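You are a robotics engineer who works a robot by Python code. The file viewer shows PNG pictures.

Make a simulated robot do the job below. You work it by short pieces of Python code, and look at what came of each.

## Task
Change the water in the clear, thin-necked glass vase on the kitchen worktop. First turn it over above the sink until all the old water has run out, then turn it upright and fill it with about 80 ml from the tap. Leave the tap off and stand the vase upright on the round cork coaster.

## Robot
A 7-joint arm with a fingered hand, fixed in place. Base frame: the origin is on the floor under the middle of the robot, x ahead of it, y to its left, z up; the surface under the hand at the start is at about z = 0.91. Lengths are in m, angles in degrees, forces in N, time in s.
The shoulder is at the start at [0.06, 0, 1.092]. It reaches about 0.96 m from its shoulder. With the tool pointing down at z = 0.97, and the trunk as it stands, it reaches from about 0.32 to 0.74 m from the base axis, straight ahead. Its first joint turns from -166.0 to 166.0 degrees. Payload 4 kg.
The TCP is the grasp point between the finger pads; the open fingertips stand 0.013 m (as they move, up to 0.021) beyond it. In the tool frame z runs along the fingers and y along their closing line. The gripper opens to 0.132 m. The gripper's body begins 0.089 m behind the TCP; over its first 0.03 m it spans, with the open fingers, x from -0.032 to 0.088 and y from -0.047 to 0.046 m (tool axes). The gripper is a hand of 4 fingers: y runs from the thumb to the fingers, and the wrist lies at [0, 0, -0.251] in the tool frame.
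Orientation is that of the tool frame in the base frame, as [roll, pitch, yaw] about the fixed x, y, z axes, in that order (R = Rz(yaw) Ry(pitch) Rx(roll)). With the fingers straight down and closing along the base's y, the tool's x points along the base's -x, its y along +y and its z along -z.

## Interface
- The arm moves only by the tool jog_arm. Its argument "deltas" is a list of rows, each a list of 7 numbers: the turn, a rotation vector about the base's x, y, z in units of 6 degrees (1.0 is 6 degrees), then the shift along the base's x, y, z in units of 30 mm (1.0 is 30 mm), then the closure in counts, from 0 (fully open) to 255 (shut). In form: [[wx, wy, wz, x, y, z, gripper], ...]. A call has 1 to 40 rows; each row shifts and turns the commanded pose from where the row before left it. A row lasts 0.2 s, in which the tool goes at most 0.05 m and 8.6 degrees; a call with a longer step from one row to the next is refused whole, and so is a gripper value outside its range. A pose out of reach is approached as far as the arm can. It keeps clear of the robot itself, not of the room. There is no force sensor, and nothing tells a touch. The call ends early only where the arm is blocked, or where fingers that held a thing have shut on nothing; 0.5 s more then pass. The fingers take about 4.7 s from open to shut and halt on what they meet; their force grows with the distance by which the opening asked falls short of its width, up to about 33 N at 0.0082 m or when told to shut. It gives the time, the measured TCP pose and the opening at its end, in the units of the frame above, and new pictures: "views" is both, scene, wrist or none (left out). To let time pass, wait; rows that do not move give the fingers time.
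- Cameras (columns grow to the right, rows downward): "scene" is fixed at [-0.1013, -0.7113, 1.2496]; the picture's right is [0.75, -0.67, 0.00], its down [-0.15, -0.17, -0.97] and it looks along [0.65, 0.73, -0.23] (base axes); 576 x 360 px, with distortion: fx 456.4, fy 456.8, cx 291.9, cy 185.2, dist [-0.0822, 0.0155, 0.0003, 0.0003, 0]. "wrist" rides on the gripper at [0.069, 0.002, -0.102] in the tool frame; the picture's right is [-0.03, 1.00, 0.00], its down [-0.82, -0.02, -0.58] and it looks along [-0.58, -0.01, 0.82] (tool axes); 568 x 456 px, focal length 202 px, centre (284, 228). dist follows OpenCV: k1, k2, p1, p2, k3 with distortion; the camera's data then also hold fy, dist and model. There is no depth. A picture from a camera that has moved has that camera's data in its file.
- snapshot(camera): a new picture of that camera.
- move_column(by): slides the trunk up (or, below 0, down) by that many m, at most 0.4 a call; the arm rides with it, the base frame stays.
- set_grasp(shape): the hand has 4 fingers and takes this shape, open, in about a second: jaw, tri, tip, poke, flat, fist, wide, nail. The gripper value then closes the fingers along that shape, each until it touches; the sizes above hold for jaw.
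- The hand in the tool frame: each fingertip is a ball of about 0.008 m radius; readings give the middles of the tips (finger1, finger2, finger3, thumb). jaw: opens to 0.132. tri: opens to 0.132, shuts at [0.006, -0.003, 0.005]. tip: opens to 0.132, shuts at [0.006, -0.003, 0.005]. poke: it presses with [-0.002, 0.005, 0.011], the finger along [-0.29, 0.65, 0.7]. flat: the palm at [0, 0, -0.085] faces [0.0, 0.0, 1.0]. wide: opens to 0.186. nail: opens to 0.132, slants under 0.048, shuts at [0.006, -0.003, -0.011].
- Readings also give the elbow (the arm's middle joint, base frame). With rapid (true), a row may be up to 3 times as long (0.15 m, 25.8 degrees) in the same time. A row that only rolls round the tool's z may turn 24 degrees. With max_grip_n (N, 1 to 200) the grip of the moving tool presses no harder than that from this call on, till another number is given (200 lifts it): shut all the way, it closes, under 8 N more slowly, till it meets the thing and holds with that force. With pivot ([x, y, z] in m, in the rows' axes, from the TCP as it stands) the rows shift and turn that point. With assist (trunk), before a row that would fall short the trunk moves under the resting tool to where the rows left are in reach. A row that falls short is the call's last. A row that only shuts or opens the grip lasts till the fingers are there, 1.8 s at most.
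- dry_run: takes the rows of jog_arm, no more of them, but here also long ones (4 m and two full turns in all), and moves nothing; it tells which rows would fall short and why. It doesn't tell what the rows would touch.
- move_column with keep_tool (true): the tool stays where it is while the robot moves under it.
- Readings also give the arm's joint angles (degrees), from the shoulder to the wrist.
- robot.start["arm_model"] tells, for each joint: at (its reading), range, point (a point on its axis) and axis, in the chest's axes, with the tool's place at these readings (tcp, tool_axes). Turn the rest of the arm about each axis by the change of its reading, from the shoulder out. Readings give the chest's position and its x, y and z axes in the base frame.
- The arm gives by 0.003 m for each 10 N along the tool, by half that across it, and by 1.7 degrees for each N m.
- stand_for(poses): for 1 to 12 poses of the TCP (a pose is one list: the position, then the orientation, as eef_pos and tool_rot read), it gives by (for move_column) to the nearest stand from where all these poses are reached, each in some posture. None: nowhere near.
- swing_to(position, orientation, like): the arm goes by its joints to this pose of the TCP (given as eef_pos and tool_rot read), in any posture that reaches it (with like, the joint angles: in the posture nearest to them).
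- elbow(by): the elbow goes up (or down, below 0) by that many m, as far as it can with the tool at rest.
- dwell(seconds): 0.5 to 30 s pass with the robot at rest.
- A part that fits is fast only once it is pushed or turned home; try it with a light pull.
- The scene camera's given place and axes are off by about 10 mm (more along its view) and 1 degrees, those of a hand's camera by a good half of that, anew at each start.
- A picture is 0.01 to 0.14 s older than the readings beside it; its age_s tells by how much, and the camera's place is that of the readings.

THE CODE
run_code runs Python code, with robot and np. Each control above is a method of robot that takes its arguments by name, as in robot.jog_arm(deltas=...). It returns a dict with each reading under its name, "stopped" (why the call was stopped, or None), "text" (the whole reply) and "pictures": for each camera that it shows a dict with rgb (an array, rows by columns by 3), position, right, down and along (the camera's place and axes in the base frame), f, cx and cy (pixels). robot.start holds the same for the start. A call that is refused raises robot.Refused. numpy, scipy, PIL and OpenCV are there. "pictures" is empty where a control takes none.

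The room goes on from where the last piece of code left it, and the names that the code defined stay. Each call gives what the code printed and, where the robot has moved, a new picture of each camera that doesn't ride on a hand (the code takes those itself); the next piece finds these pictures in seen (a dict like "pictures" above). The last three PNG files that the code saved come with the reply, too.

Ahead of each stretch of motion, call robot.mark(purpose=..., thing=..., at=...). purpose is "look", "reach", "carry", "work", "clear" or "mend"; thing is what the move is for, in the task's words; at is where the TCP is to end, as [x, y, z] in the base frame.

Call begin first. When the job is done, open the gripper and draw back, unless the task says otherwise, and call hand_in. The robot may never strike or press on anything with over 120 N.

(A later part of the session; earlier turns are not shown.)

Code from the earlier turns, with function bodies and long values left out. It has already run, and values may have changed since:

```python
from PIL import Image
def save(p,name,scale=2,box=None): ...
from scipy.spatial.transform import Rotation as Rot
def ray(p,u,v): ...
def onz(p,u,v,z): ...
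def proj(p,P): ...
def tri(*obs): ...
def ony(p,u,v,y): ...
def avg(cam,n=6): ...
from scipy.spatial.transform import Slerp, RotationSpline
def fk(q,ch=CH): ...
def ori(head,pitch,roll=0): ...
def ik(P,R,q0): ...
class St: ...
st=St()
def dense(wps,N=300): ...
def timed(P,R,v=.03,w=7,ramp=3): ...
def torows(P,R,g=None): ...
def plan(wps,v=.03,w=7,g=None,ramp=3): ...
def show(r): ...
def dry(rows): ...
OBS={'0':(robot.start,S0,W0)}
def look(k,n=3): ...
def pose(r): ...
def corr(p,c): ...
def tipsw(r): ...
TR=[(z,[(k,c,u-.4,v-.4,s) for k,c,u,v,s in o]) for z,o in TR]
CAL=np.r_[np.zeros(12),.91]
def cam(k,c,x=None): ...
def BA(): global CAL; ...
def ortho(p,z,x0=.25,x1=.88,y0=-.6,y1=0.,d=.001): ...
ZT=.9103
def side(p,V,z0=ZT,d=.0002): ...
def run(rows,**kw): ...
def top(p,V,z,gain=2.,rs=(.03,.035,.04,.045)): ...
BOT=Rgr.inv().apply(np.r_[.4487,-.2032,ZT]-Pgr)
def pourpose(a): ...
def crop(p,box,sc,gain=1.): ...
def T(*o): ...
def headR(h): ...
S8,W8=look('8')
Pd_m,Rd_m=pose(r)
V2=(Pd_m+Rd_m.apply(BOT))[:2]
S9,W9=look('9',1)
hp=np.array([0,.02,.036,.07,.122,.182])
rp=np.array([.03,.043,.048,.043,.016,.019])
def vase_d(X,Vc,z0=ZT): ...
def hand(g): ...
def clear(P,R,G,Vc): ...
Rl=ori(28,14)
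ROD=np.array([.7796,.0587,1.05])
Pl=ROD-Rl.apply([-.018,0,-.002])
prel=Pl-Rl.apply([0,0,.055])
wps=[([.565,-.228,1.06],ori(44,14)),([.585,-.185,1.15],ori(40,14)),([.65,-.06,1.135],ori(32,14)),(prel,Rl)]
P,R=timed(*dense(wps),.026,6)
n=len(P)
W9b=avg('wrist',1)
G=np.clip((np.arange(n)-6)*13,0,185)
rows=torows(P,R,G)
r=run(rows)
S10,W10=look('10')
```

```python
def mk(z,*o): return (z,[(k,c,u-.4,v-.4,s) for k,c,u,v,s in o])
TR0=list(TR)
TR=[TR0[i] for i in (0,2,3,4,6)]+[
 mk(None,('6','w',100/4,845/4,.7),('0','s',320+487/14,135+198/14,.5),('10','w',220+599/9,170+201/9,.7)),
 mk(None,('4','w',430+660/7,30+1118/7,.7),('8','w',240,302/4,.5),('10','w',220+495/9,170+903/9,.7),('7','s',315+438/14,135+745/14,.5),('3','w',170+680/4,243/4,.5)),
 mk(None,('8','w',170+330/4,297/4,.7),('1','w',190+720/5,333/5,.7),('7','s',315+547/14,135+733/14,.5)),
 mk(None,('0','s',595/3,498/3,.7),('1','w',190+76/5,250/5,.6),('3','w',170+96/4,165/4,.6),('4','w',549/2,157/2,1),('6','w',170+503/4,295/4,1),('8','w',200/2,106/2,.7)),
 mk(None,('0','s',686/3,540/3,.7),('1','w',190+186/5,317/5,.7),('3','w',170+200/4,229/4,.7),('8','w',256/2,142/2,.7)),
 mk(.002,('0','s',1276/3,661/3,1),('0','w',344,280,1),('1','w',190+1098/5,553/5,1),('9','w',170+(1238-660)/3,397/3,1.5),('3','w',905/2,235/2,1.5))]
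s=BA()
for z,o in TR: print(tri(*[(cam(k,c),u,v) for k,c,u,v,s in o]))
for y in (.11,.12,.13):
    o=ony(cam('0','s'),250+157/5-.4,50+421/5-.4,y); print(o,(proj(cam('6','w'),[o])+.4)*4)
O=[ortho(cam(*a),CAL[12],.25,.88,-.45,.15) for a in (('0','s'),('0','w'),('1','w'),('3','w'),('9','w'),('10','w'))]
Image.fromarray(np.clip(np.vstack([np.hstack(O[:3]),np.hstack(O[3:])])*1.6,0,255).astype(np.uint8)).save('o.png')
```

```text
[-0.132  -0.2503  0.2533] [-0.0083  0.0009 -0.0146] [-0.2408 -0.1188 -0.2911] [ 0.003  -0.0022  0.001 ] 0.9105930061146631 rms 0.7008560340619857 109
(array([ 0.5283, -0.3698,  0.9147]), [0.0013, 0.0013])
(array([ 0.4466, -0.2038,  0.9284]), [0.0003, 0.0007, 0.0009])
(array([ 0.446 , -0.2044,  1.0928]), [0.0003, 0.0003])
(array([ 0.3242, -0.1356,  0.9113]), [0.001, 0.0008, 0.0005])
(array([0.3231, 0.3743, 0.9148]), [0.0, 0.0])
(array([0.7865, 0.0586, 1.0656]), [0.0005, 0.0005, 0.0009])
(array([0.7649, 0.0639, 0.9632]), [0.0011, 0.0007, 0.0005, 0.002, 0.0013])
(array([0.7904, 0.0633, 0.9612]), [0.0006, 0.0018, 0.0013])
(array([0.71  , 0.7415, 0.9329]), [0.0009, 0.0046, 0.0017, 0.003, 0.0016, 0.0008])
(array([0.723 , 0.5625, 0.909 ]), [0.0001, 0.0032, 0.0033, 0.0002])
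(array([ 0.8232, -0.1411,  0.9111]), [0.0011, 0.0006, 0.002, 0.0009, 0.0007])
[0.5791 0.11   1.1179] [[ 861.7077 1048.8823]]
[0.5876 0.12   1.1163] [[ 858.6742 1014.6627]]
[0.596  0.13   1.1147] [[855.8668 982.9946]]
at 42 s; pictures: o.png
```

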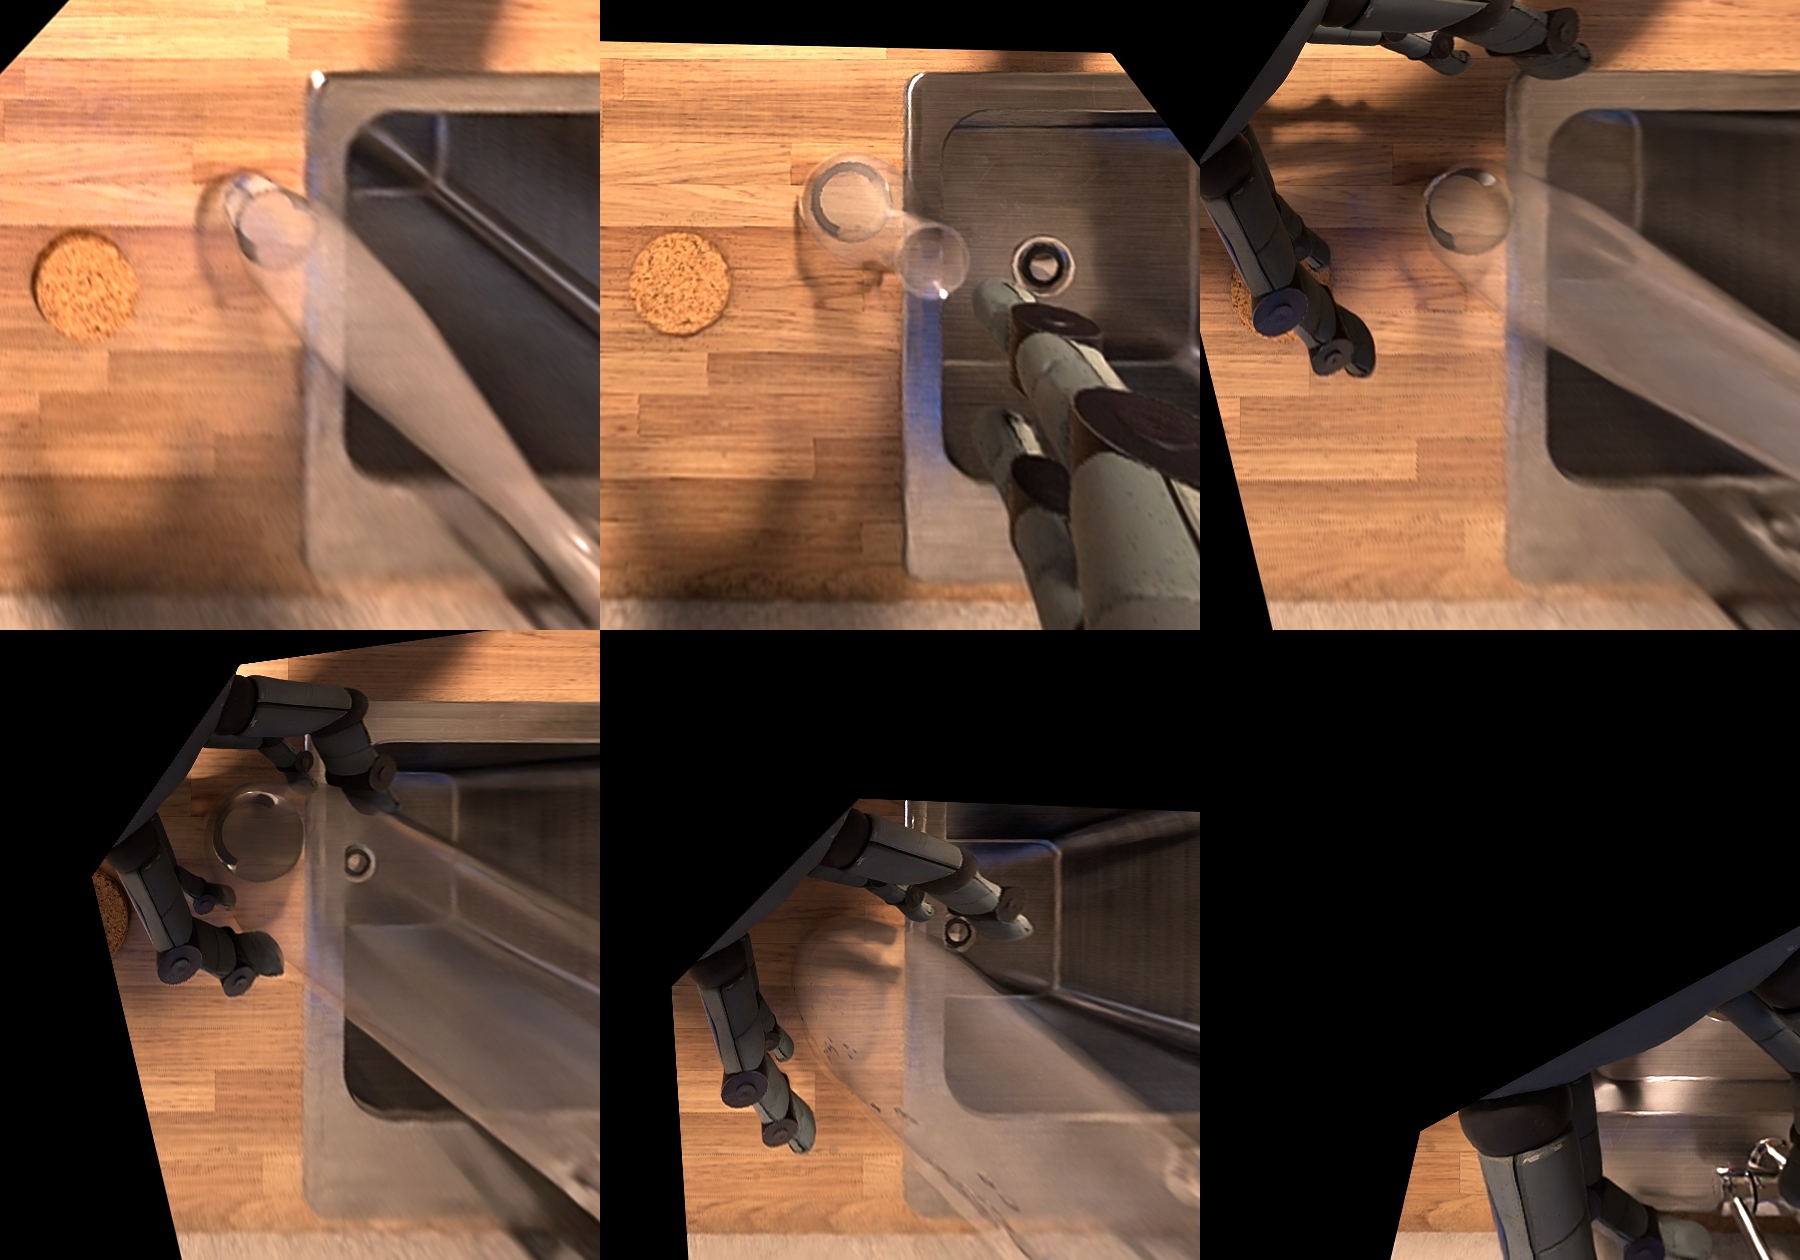

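```python
ROD=np.array([.7863,.0595,1.05]); LB=np.array([-.0177,-.0257,.0047]); e=np.array([.0008,.0004,.0013])
Pl=ROD+[0,.022,0]-Rl.apply(LB)-e; print(Pl)
robot.mark(purpose='reach',thing='tap lever',at=[float(x) for x in Pl])
r=run(plan([(Pl,Rl)],v=.014,ramp=2),max_grip_n=14)
S11,W11=look('11',1)
print((proj(cam('11','w'),[.7865,.0586,1.0656])+.4)*2, tipsw(r))
```

```text
[0.7973 0.0583 1.067 ]
{'time_s': 43.7, 'stopped': None, 'eef_pos': [0.7986, 0.0586, 1.0679], 'tool_rot': [-179.5, -75.6, 27.8], 'grip_width': 0.0356, 'joint angles': [17.2, 42.2, 15.6, 95.3, 125.6, 36.6, -62.4], 'chest position': [0.0004, 0.0005, 1.091]}
err [0.0013 0.0003 0.0009] [-0.08  0.41  0.28]
t None
t None
[[536.0381 491.9609]] [[0.8202 0.0405 1.0836]
 [0.8111 0.0351 1.0496]
 [0.7861 0.0814 1.0479]
 [0.7948 0.0861 1.0852]]
at 44 s; pictures: scene, s.png, w.png
```

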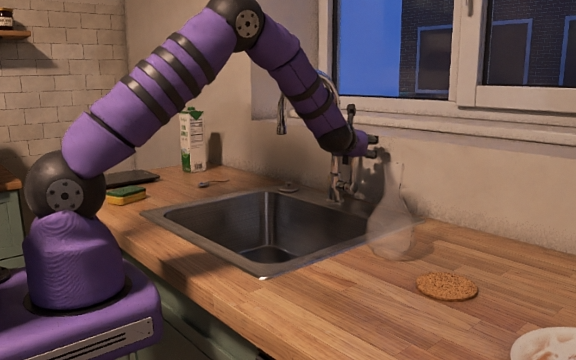

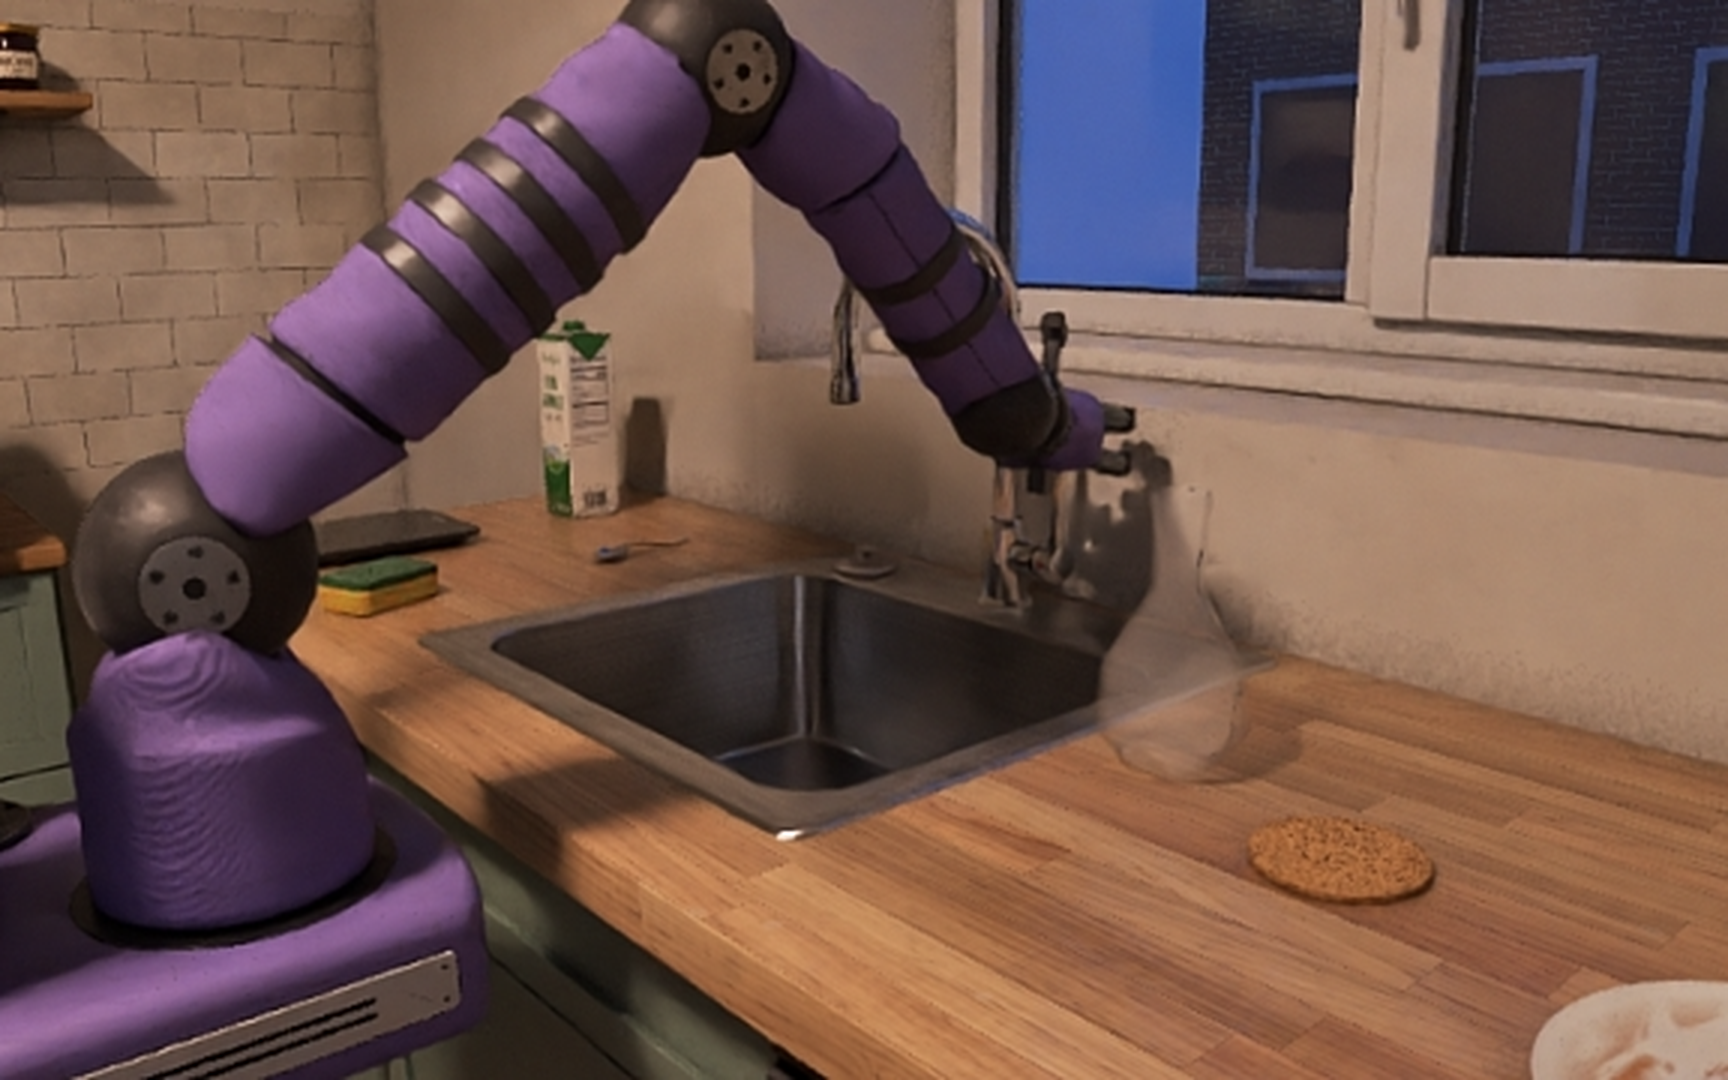

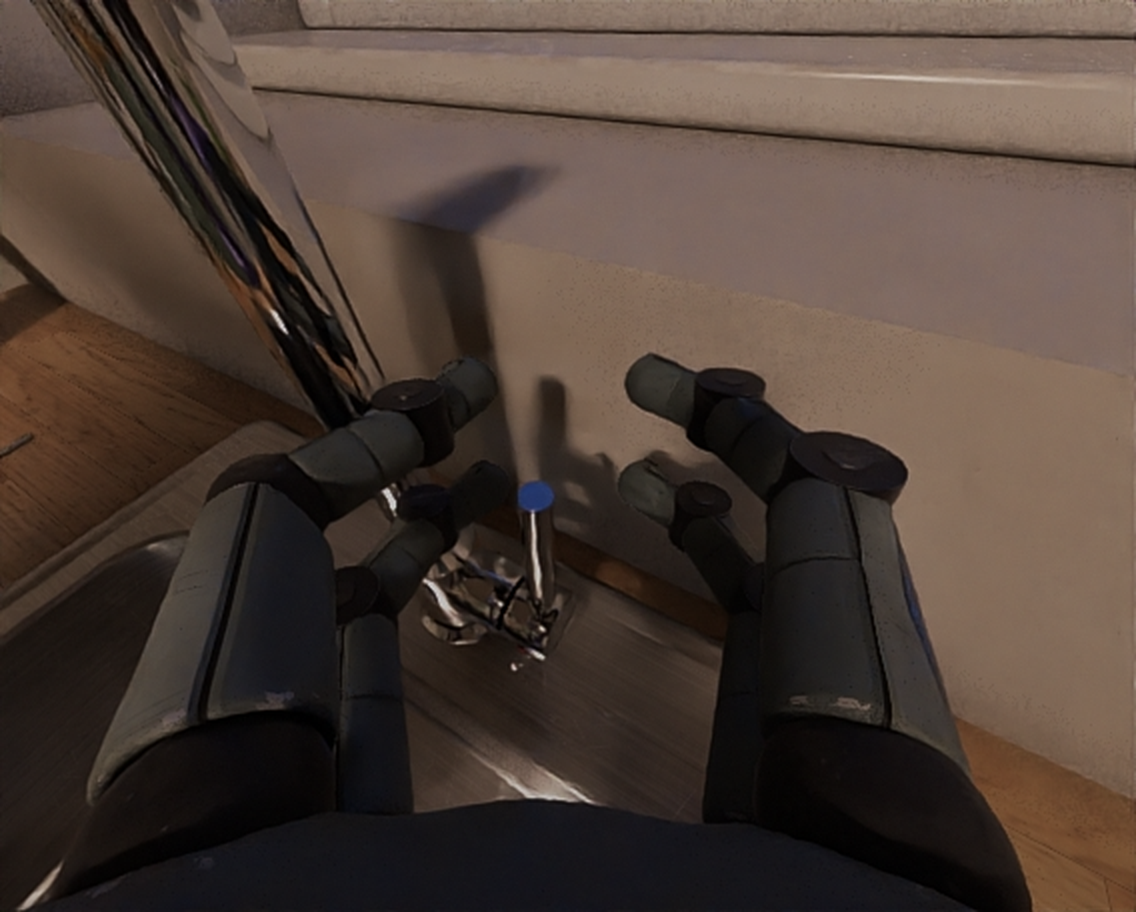

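```python
def levertip(k):
    p=cam(k,'w'); a=p['rgb'].astype(float); m=(a[...,2]>a[...,0]+40); m[:170]=0; m[320:]=0; m[:,:225]=0; m[:,350:]=0
    v,u=np.nonzero(m)
    if len(u)<20: return None
    return onz(p,u.mean(),v.mean(),1.0656),len(u)
print(levertip('10'),levertip('11'))
robot.mark(purpose='work',thing='tap lever: open a little',at=[float(x) for x in st.P+[0,-.015,0]])
r=run(plan([(st.P+[0,-.015,0],st.R)],v=.004,ramp=1)); print(r['fingertips'])
S12,W12=look('12',1); print(levertip('12'))
```

```text
(array([0.7867, 0.0577, 1.0656]), 65) (array([0.7851, 0.0579, 1.0656]), 179)
{'time_s': 45.2, 'stopped': None, 'eef_pos': [0.7982, 0.0433, 1.0686], 'tool_rot': [-179.4, -75.8, 27.7], 'grip_width': 0.0364, 'joint angles': [18.6, 42.4, 15.4, 94.8, 123.3, 37.3, -60.7], 'chest position': [0.0006, 0.0007, 1.0909]}
err [0.0009 0.     0.0016] [0.04 0.25 0.28]
[[0.0179, 0.0261, 0.0062], [-0.0177, 0.0267, 0.0044], [-0.0179, -0.0282, 0.006], [0.0191, -0.026, 0.0051]]
t None
t None
(array([0.7841, 0.0542, 1.0656]), 26)
at 45 s; pictures: scene, s.png, w.png
```

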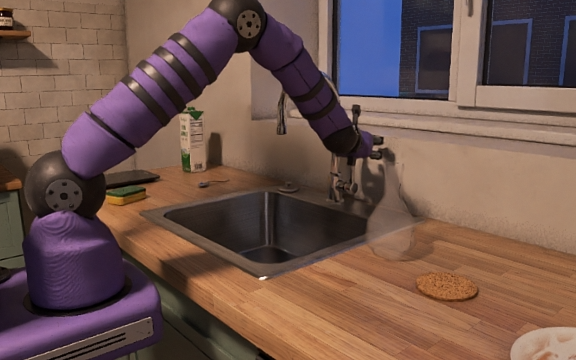

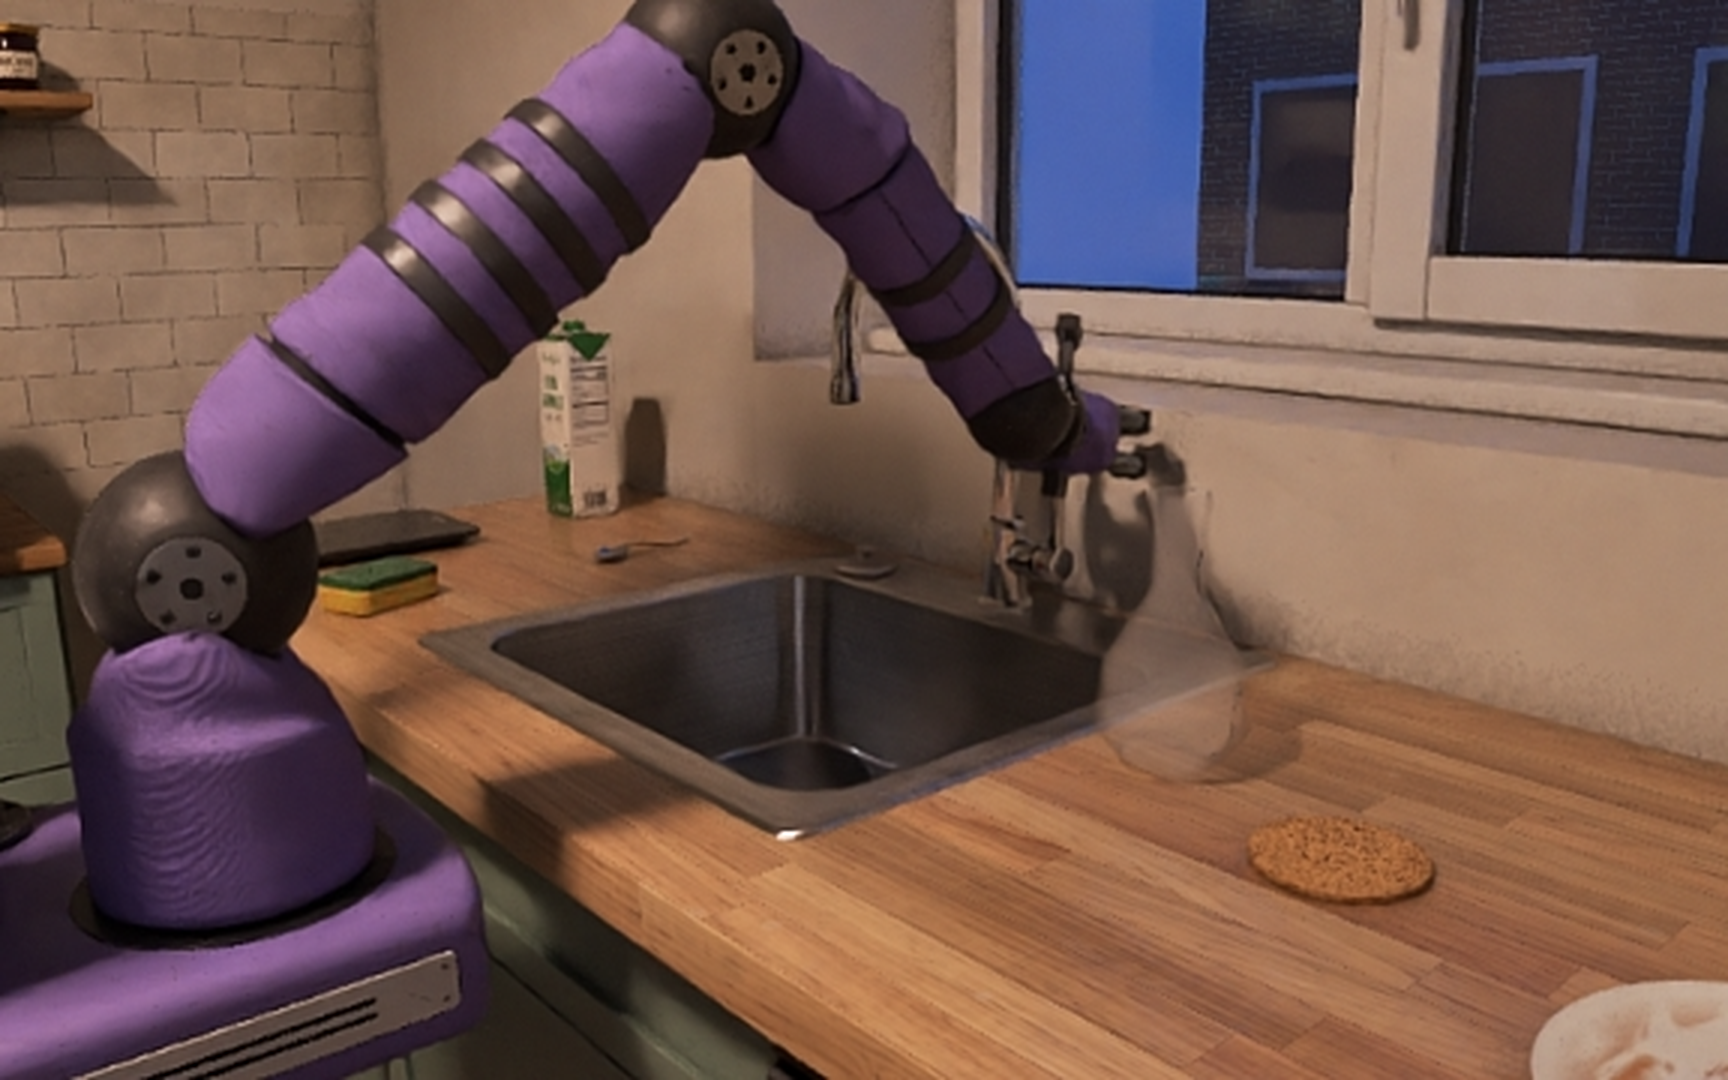

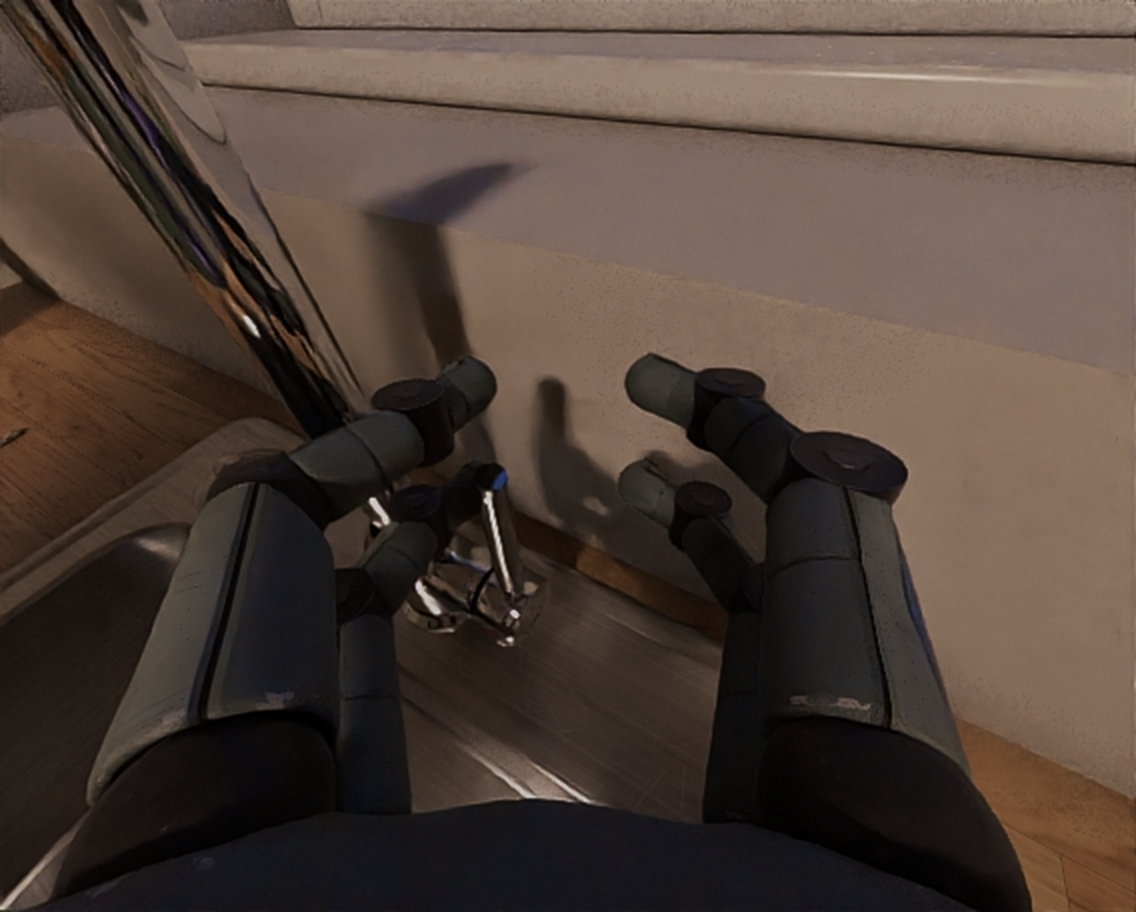

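```python
def lev(keys):
    return np.hstack([top(cam(k,'w'),np.array([.785,.058]),1.0656,2.5,(.005,.015)) for k in keys])
Image.fromarray(lev(['10','11','12'])).save('o.png')
Image.fromarray(np.hstack([crop(p,(180,215,300,340),7,2.2) for p in (W11,W12)])).save('wc.png')
Image.fromarray(np.hstack([crop(p,(330,150,370,205),12,1.8) for p in (S10,S11,S12)])).save('s.png')
print(tipsw(r))
```

```text
[[0.8197 0.0252 1.0844]
 [0.8108 0.0198 1.0503]
 [0.7861 0.0689 1.0498]
 [0.7944 0.0707 1.0859]]
at 45 s; pictures: o.png, wc.png, s.png
```

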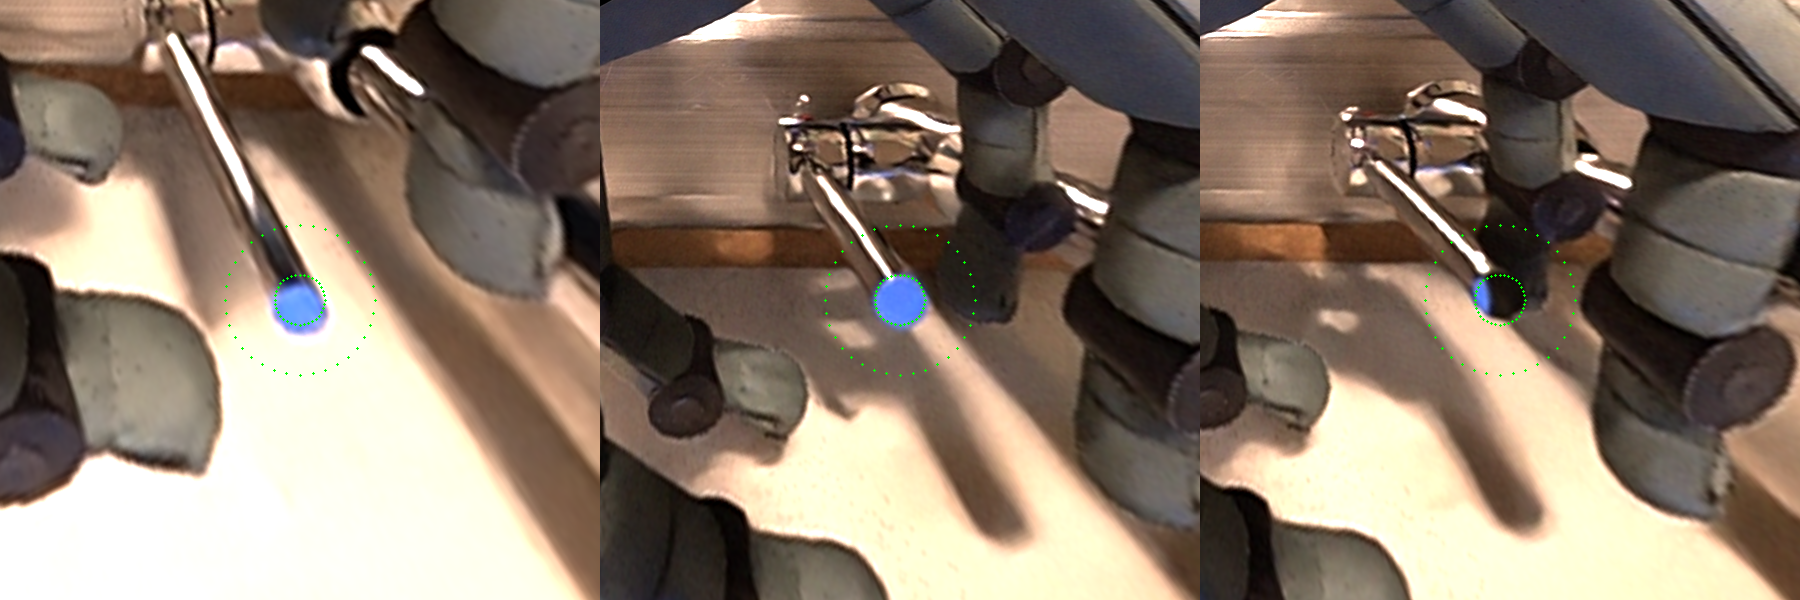

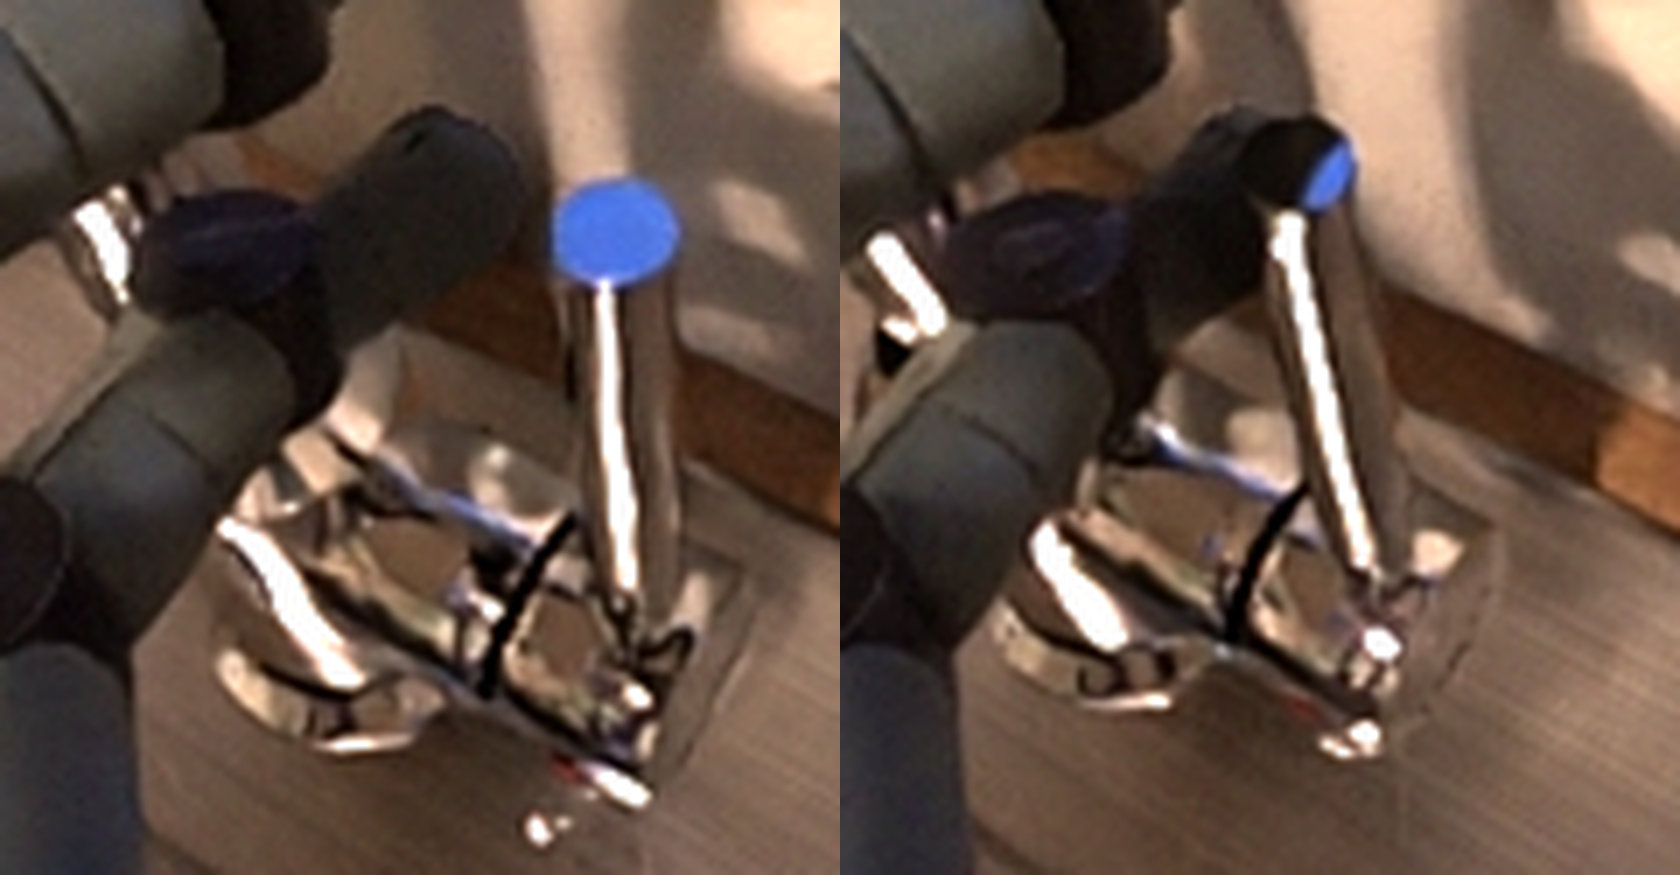

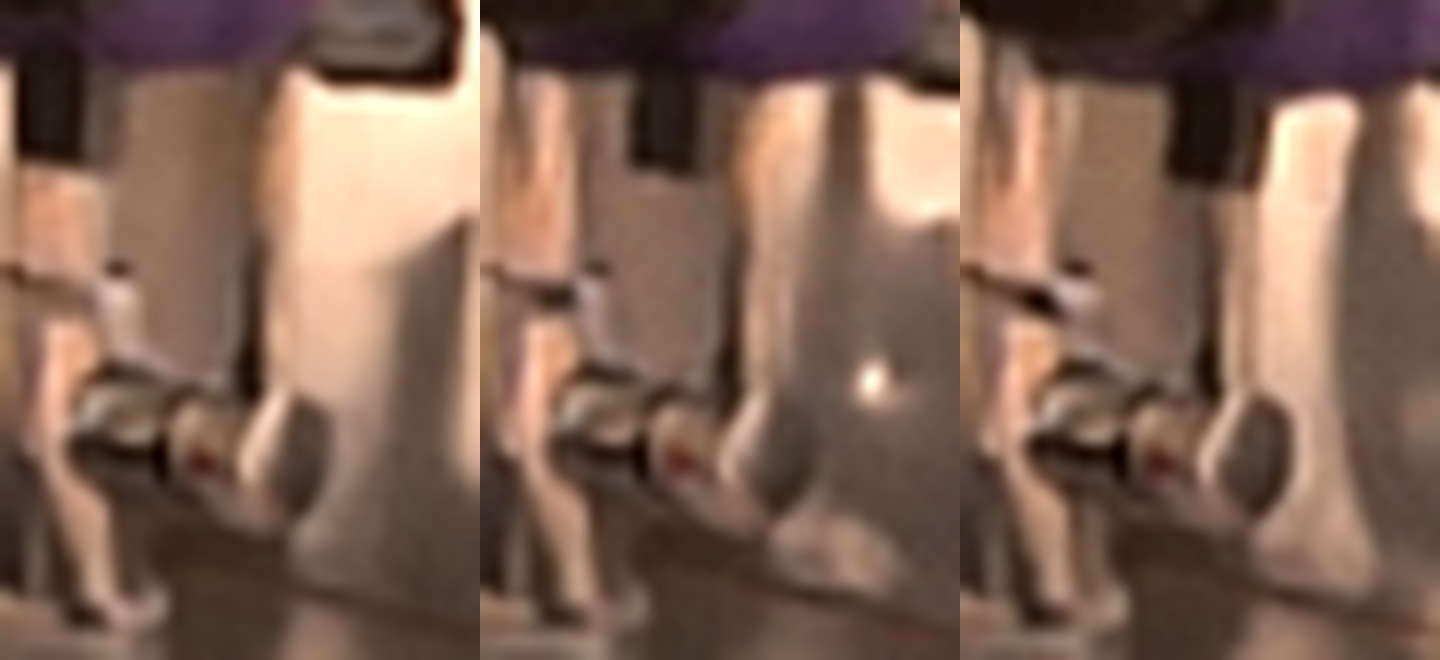

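```python
r=run(plan([(st.P+[0,-.004,0],st.R)],v=.002,ramp=0)); print(r['fingertips'])
S13,W13=look('13',1); print(tipsw(r))
Image.fromarray(lev(['11','12','13'])).save('o.png')
```

```text
{'time_s': 46.3, 'stopped': None, 'eef_pos': [0.7985, 0.0421, 1.0672], 'tool_rot': [-178.9, -75.8, 27.3], 'grip_width': 0.0369, 'joint angles': [18.8, 42.6, 15.4, 94.6, 123.0, 37.5, -60.5], 'chest position': [0.0005, 0.001, 1.091]}
err [0.0012 0.0028 0.0002] [0.14 0.3  0.37]
[[0.0179, 0.0261, 0.0062], [-0.0177, 0.0267, 0.0044], [-0.0179, -0.0282, 0.006], [0.0191, -0.026, 0.0051]]
t None
t None
[[0.8201 0.024  1.0829]
 [0.8111 0.0186 1.0488]
 [0.7863 0.0677 1.0485]
 [0.7947 0.0695 1.0846]]
at 46 s; pictures: scene, s.png, w.png, o.png
```

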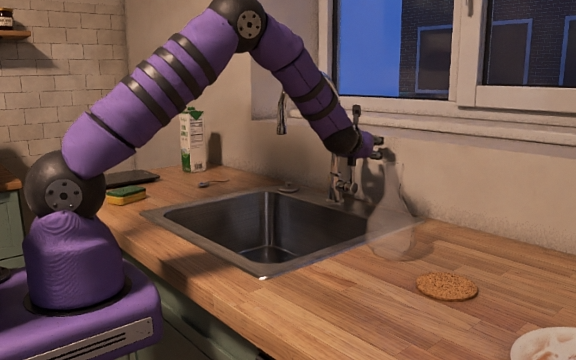

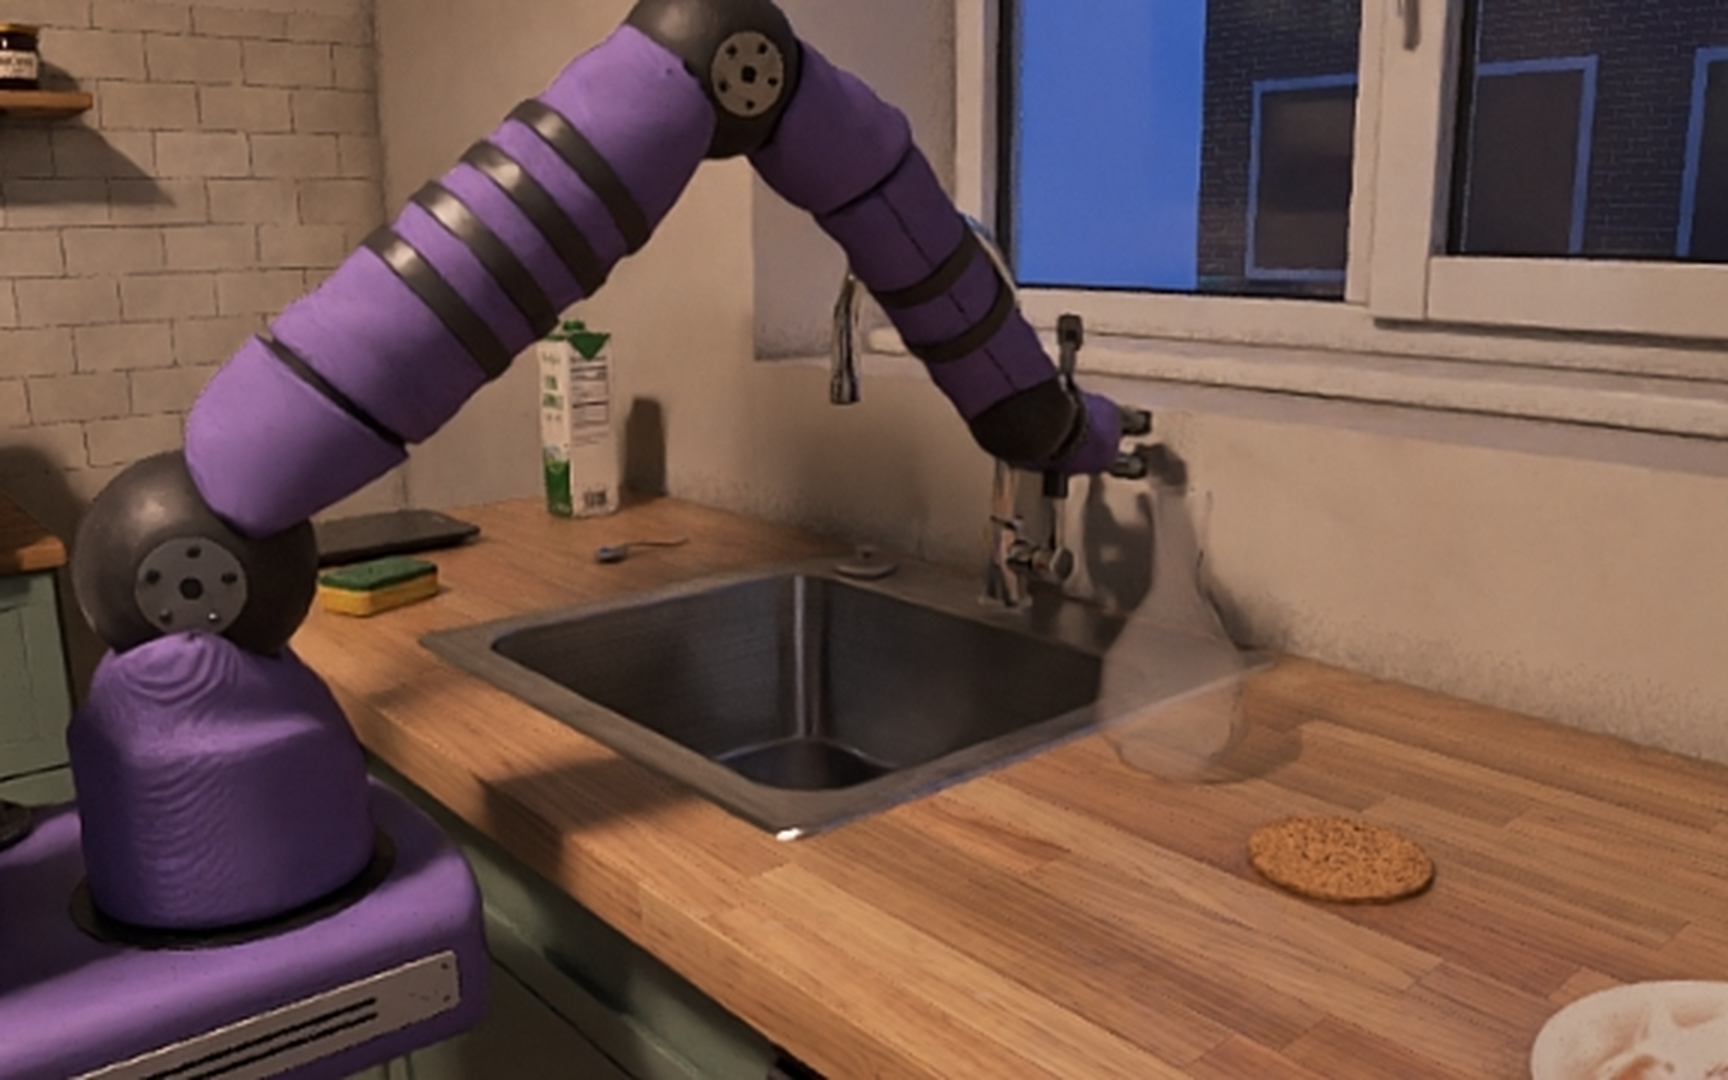

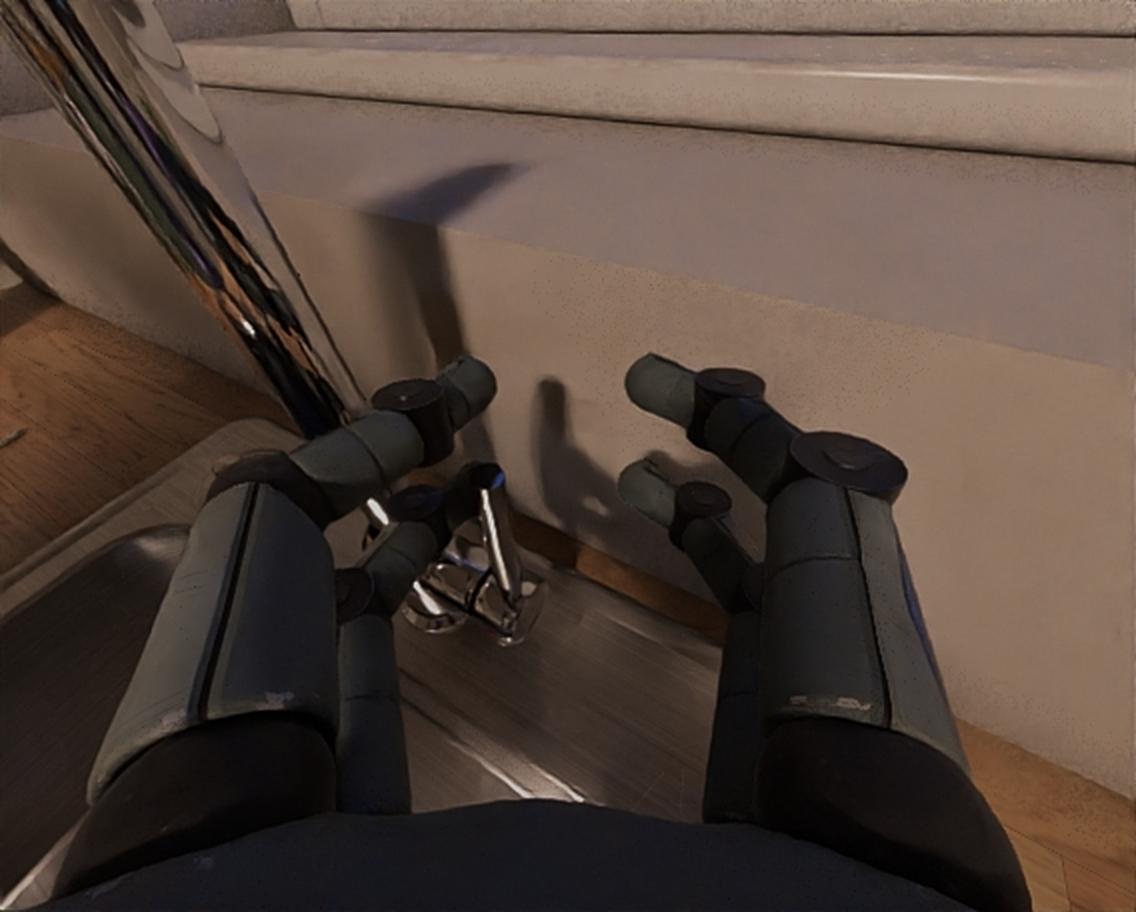

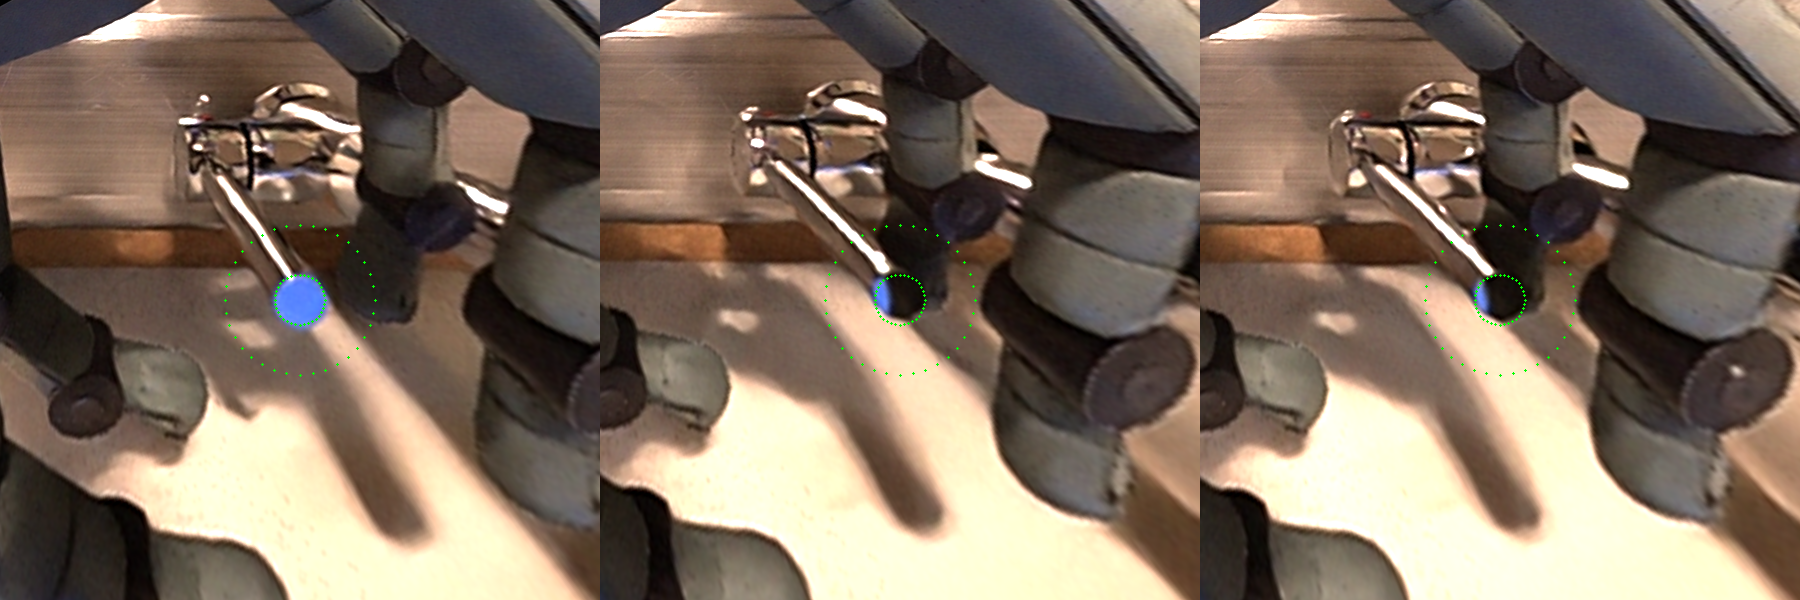

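```python
def intool(k,u,v,x):
    P,R=pose(OBS[k][0]); o,d=ray(cam(k,'w'),u/2-.4,v/2-.4); o=R.inv().apply(o-P); d=R.inv().apply(d); return (o+d*(x-o[0])/d[0]).round(4)
print(intool('13',730,380,.028),intool('13',847,457,.030),intool('13',406,393,.028),intool('13',252,465,.03))
# riser
def vline(*obs):
    A=[];b=[]
    for k,c,u,v in obs:
        o,d=ray(cam(k,c),u-.4,v-.4); n=np.array([-d[1],d[0]]); n/=np.linalg.norm(n); A.append(n); b.append(n@o[:2])
    X=np.linalg.lstsq(np.array(A),np.array(b),rcond=None)[0]; return X,np.array(A)@X-b
print(vline(('10','w',340/2,0),('11','w',122/2,0),('6','w',372/4,775/4),('4','w',430+745/7,30+520/7),('0','s',250+428/5,50+500/5)))
RIS=vline(('10','w',340/2,0),('11','w',122/2,0),('6','w',372/4,775/4),('4','w',430+745/7,30+520/7))[0]
def hand2():
    S=[]
    ch=np.array([[.026,.005,.008],[.042,-.009,.011],[.062,-.044,.013],[.035,-.085,.012]])
    for sx in (-.018,.018):
        for sy in (-1,1):
            for t in np.linspace(0,3,13):
                y,z,rr=[np.interp(t,range(4),ch[:,i]) for i in range(3)]; S.append([sx,sy*y,z,rr if t%1==0 else min(rr,.009+.001*int(t))])
    S+=[[0,0,-.12,.047],[0,0,-.17,.04],[0,0,-.21,.045],[0,0,-.251,.058],[.069,0,-.105,.022],[-.07,0,-.17,.015]]
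    return np.array(S)
H2=hand2(); ROD=np.array([.785,.0588,1.05]); RB=np.array([-.018,.026,.005])
def cl(P,R,rod=ROD):
    X=R.apply(H2[:,:3])+P; rr=H2[:,3]; low=X[:,2]<1.07
    return dict(riser=(np.linalg.norm(X[:,:2]-RIS,axis=1)-.0125-rr).min().round(4),wall=(.85-X[:,0]-rr).min().round(4),vase=(vase_d(X,V2)-rr).min().round(4),rod=(np.linalg.norm(X[low,:2]-rod[:2],axis=1)-.005-rr[low]).min().round(4) if low.any() else 1)
print(cl(*pose(st.last)))
for h in (40,48,55,62):
    R=ori(h,14); P=ROD+[.018,.003,0]-R.apply(RB); print(h,P,cl(P,R),cl(P-[.03,0,0],R)['vase'])
```

```text
[ 0.028  0.043 -0.008] [ 0.03    0.0509 -0.043 ] [ 0.028  -0.0347 -0.0115] [ 0.03   -0.0508 -0.0424]
(array([0.7808, 0.1198]), array([ 0.0004,  0.0009, -0.0024,  0.0031, -0.0018]))
{'riser': np.float64(0.0197), 'wall': np.float64(0.023), 'vase': np.float64(0.07), 'rod': np.float64(-0.0064)}
40 [0.7859 0.0814 1.0687] {'riser': np.float64(-0.0071), 'wall': np.float64(0.0294), 'vase': np.float64(0.0697), 'rod': np.float64(0.0044)} 0.0695
48 [0.7833 0.0788 1.0687] {'riser': np.float64(-0.0005), 'wall': np.float64(0.0274), 'vase': np.float64(0.0488), 'rod': np.float64(0.0051)} 0.0435
55 [0.7814 0.0763 1.0687] {'riser': np.float64(0.0058), 'wall': np.float64(0.0257), 'vase': np.float64(0.0395), 'rod': np.float64(0.0052)} 0.0279
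62 [0.7798 0.0736 1.0687] {'riser': np.float64(0.0122), 'wall': np.float64(0.0204), 'vase': np.float64(0.0407), 'rod': np.float64(0.0052)} 0.0225
at 46 s; pictures: none, as the robot has not moved
```

```python
RIS=np.array([.782,.1198])
R2=ori(58,11); P2=ROD+[.018,.002,0]-R2.apply(RB)
a0=st.R.inv().apply(ROD-st.P); a1=R2.inv().apply(ROD-(P2-e)); print(a0,a1)
ts=np.array([.04,.13,.26,.41,.56,.71,.85,.95,1]); Rr=Slerp([0,1],Rot.concatenate([st.R,R2]))(ts)
ta=np.interp(ts,[0,.13,.7,1],[0,.35,.7,1])
Pp=np.array([ROD-q.apply(a0+(a1-a0)*t) for q,t in zip(Rr,ta)])
for p,q in zip(Pp,Rr): print(p,{k:float(v) for k,v in cl(p+e,q).items()})
print(cl(P2-[.03,0,0],R2))
rows=torows(Pp,Rr); dry(rows)
```

```text
[-0.0169 -0.023   0.0025] [-0.0187  0.0123 -0.0055]
[0.7966 0.0433 1.067 ] {'riser': 0.0191, 'wall': 0.0239, 'vase': 0.0685, 'rod': -0.0052}
[0.7944 0.0521 1.067 ] {'riser': 0.0129, 'wall': 0.0253, 'vase': 0.067, 'rod': 0.0034}
[0.7937 0.0553 1.067 ] {'riser': 0.0129, 'wall': 0.0237, 'vase': 0.0567, 'rod': 0.0062}
[0.7923 0.0589 1.067 ] {'riser': 0.0131, 'wall': 0.0224, 'vase': 0.0464, 'rod': 0.0094}
[0.7904 0.0622 1.0671] {'riser': 0.012, 'wall': 0.0217, 'vase': 0.0381, 'rod': 0.0127}
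[0.788  0.0653 1.0672] {'riser': 0.011, 'wall': 0.0217, 'vase': 0.0325, 'rod': 0.0129}
[0.7841 0.0693 1.0672] {'riser': 0.0102, 'wall': 0.0234, 'vase': 0.0303, 'rod': 0.0089}
[0.781  0.0718 1.0673] {'riser': 0.0109, 'wall': 0.0251, 'vase': 0.0299, 'rod': 0.0063}
[0.7794 0.0729 1.0673] {'riser': 0.0117, 'wall': 0.0253, 'vase': 0.0301, 'rod': 0.0051}
{'riser': np.float64(0.0329), 'wall': np.float64(0.0553), 'vase': np.float64(0.0148), 'rod': np.float64(-0.0029)}
9 every row is in reach
fingertips at the last pose, as now bent (base frame): [[0.807, 0.067, 1.084], [0.803, 0.06, 1.048], [0.757, 0.09, 1.048], [0.763, 0.094, 1.085]]
at 46 s; pictures: scene
```

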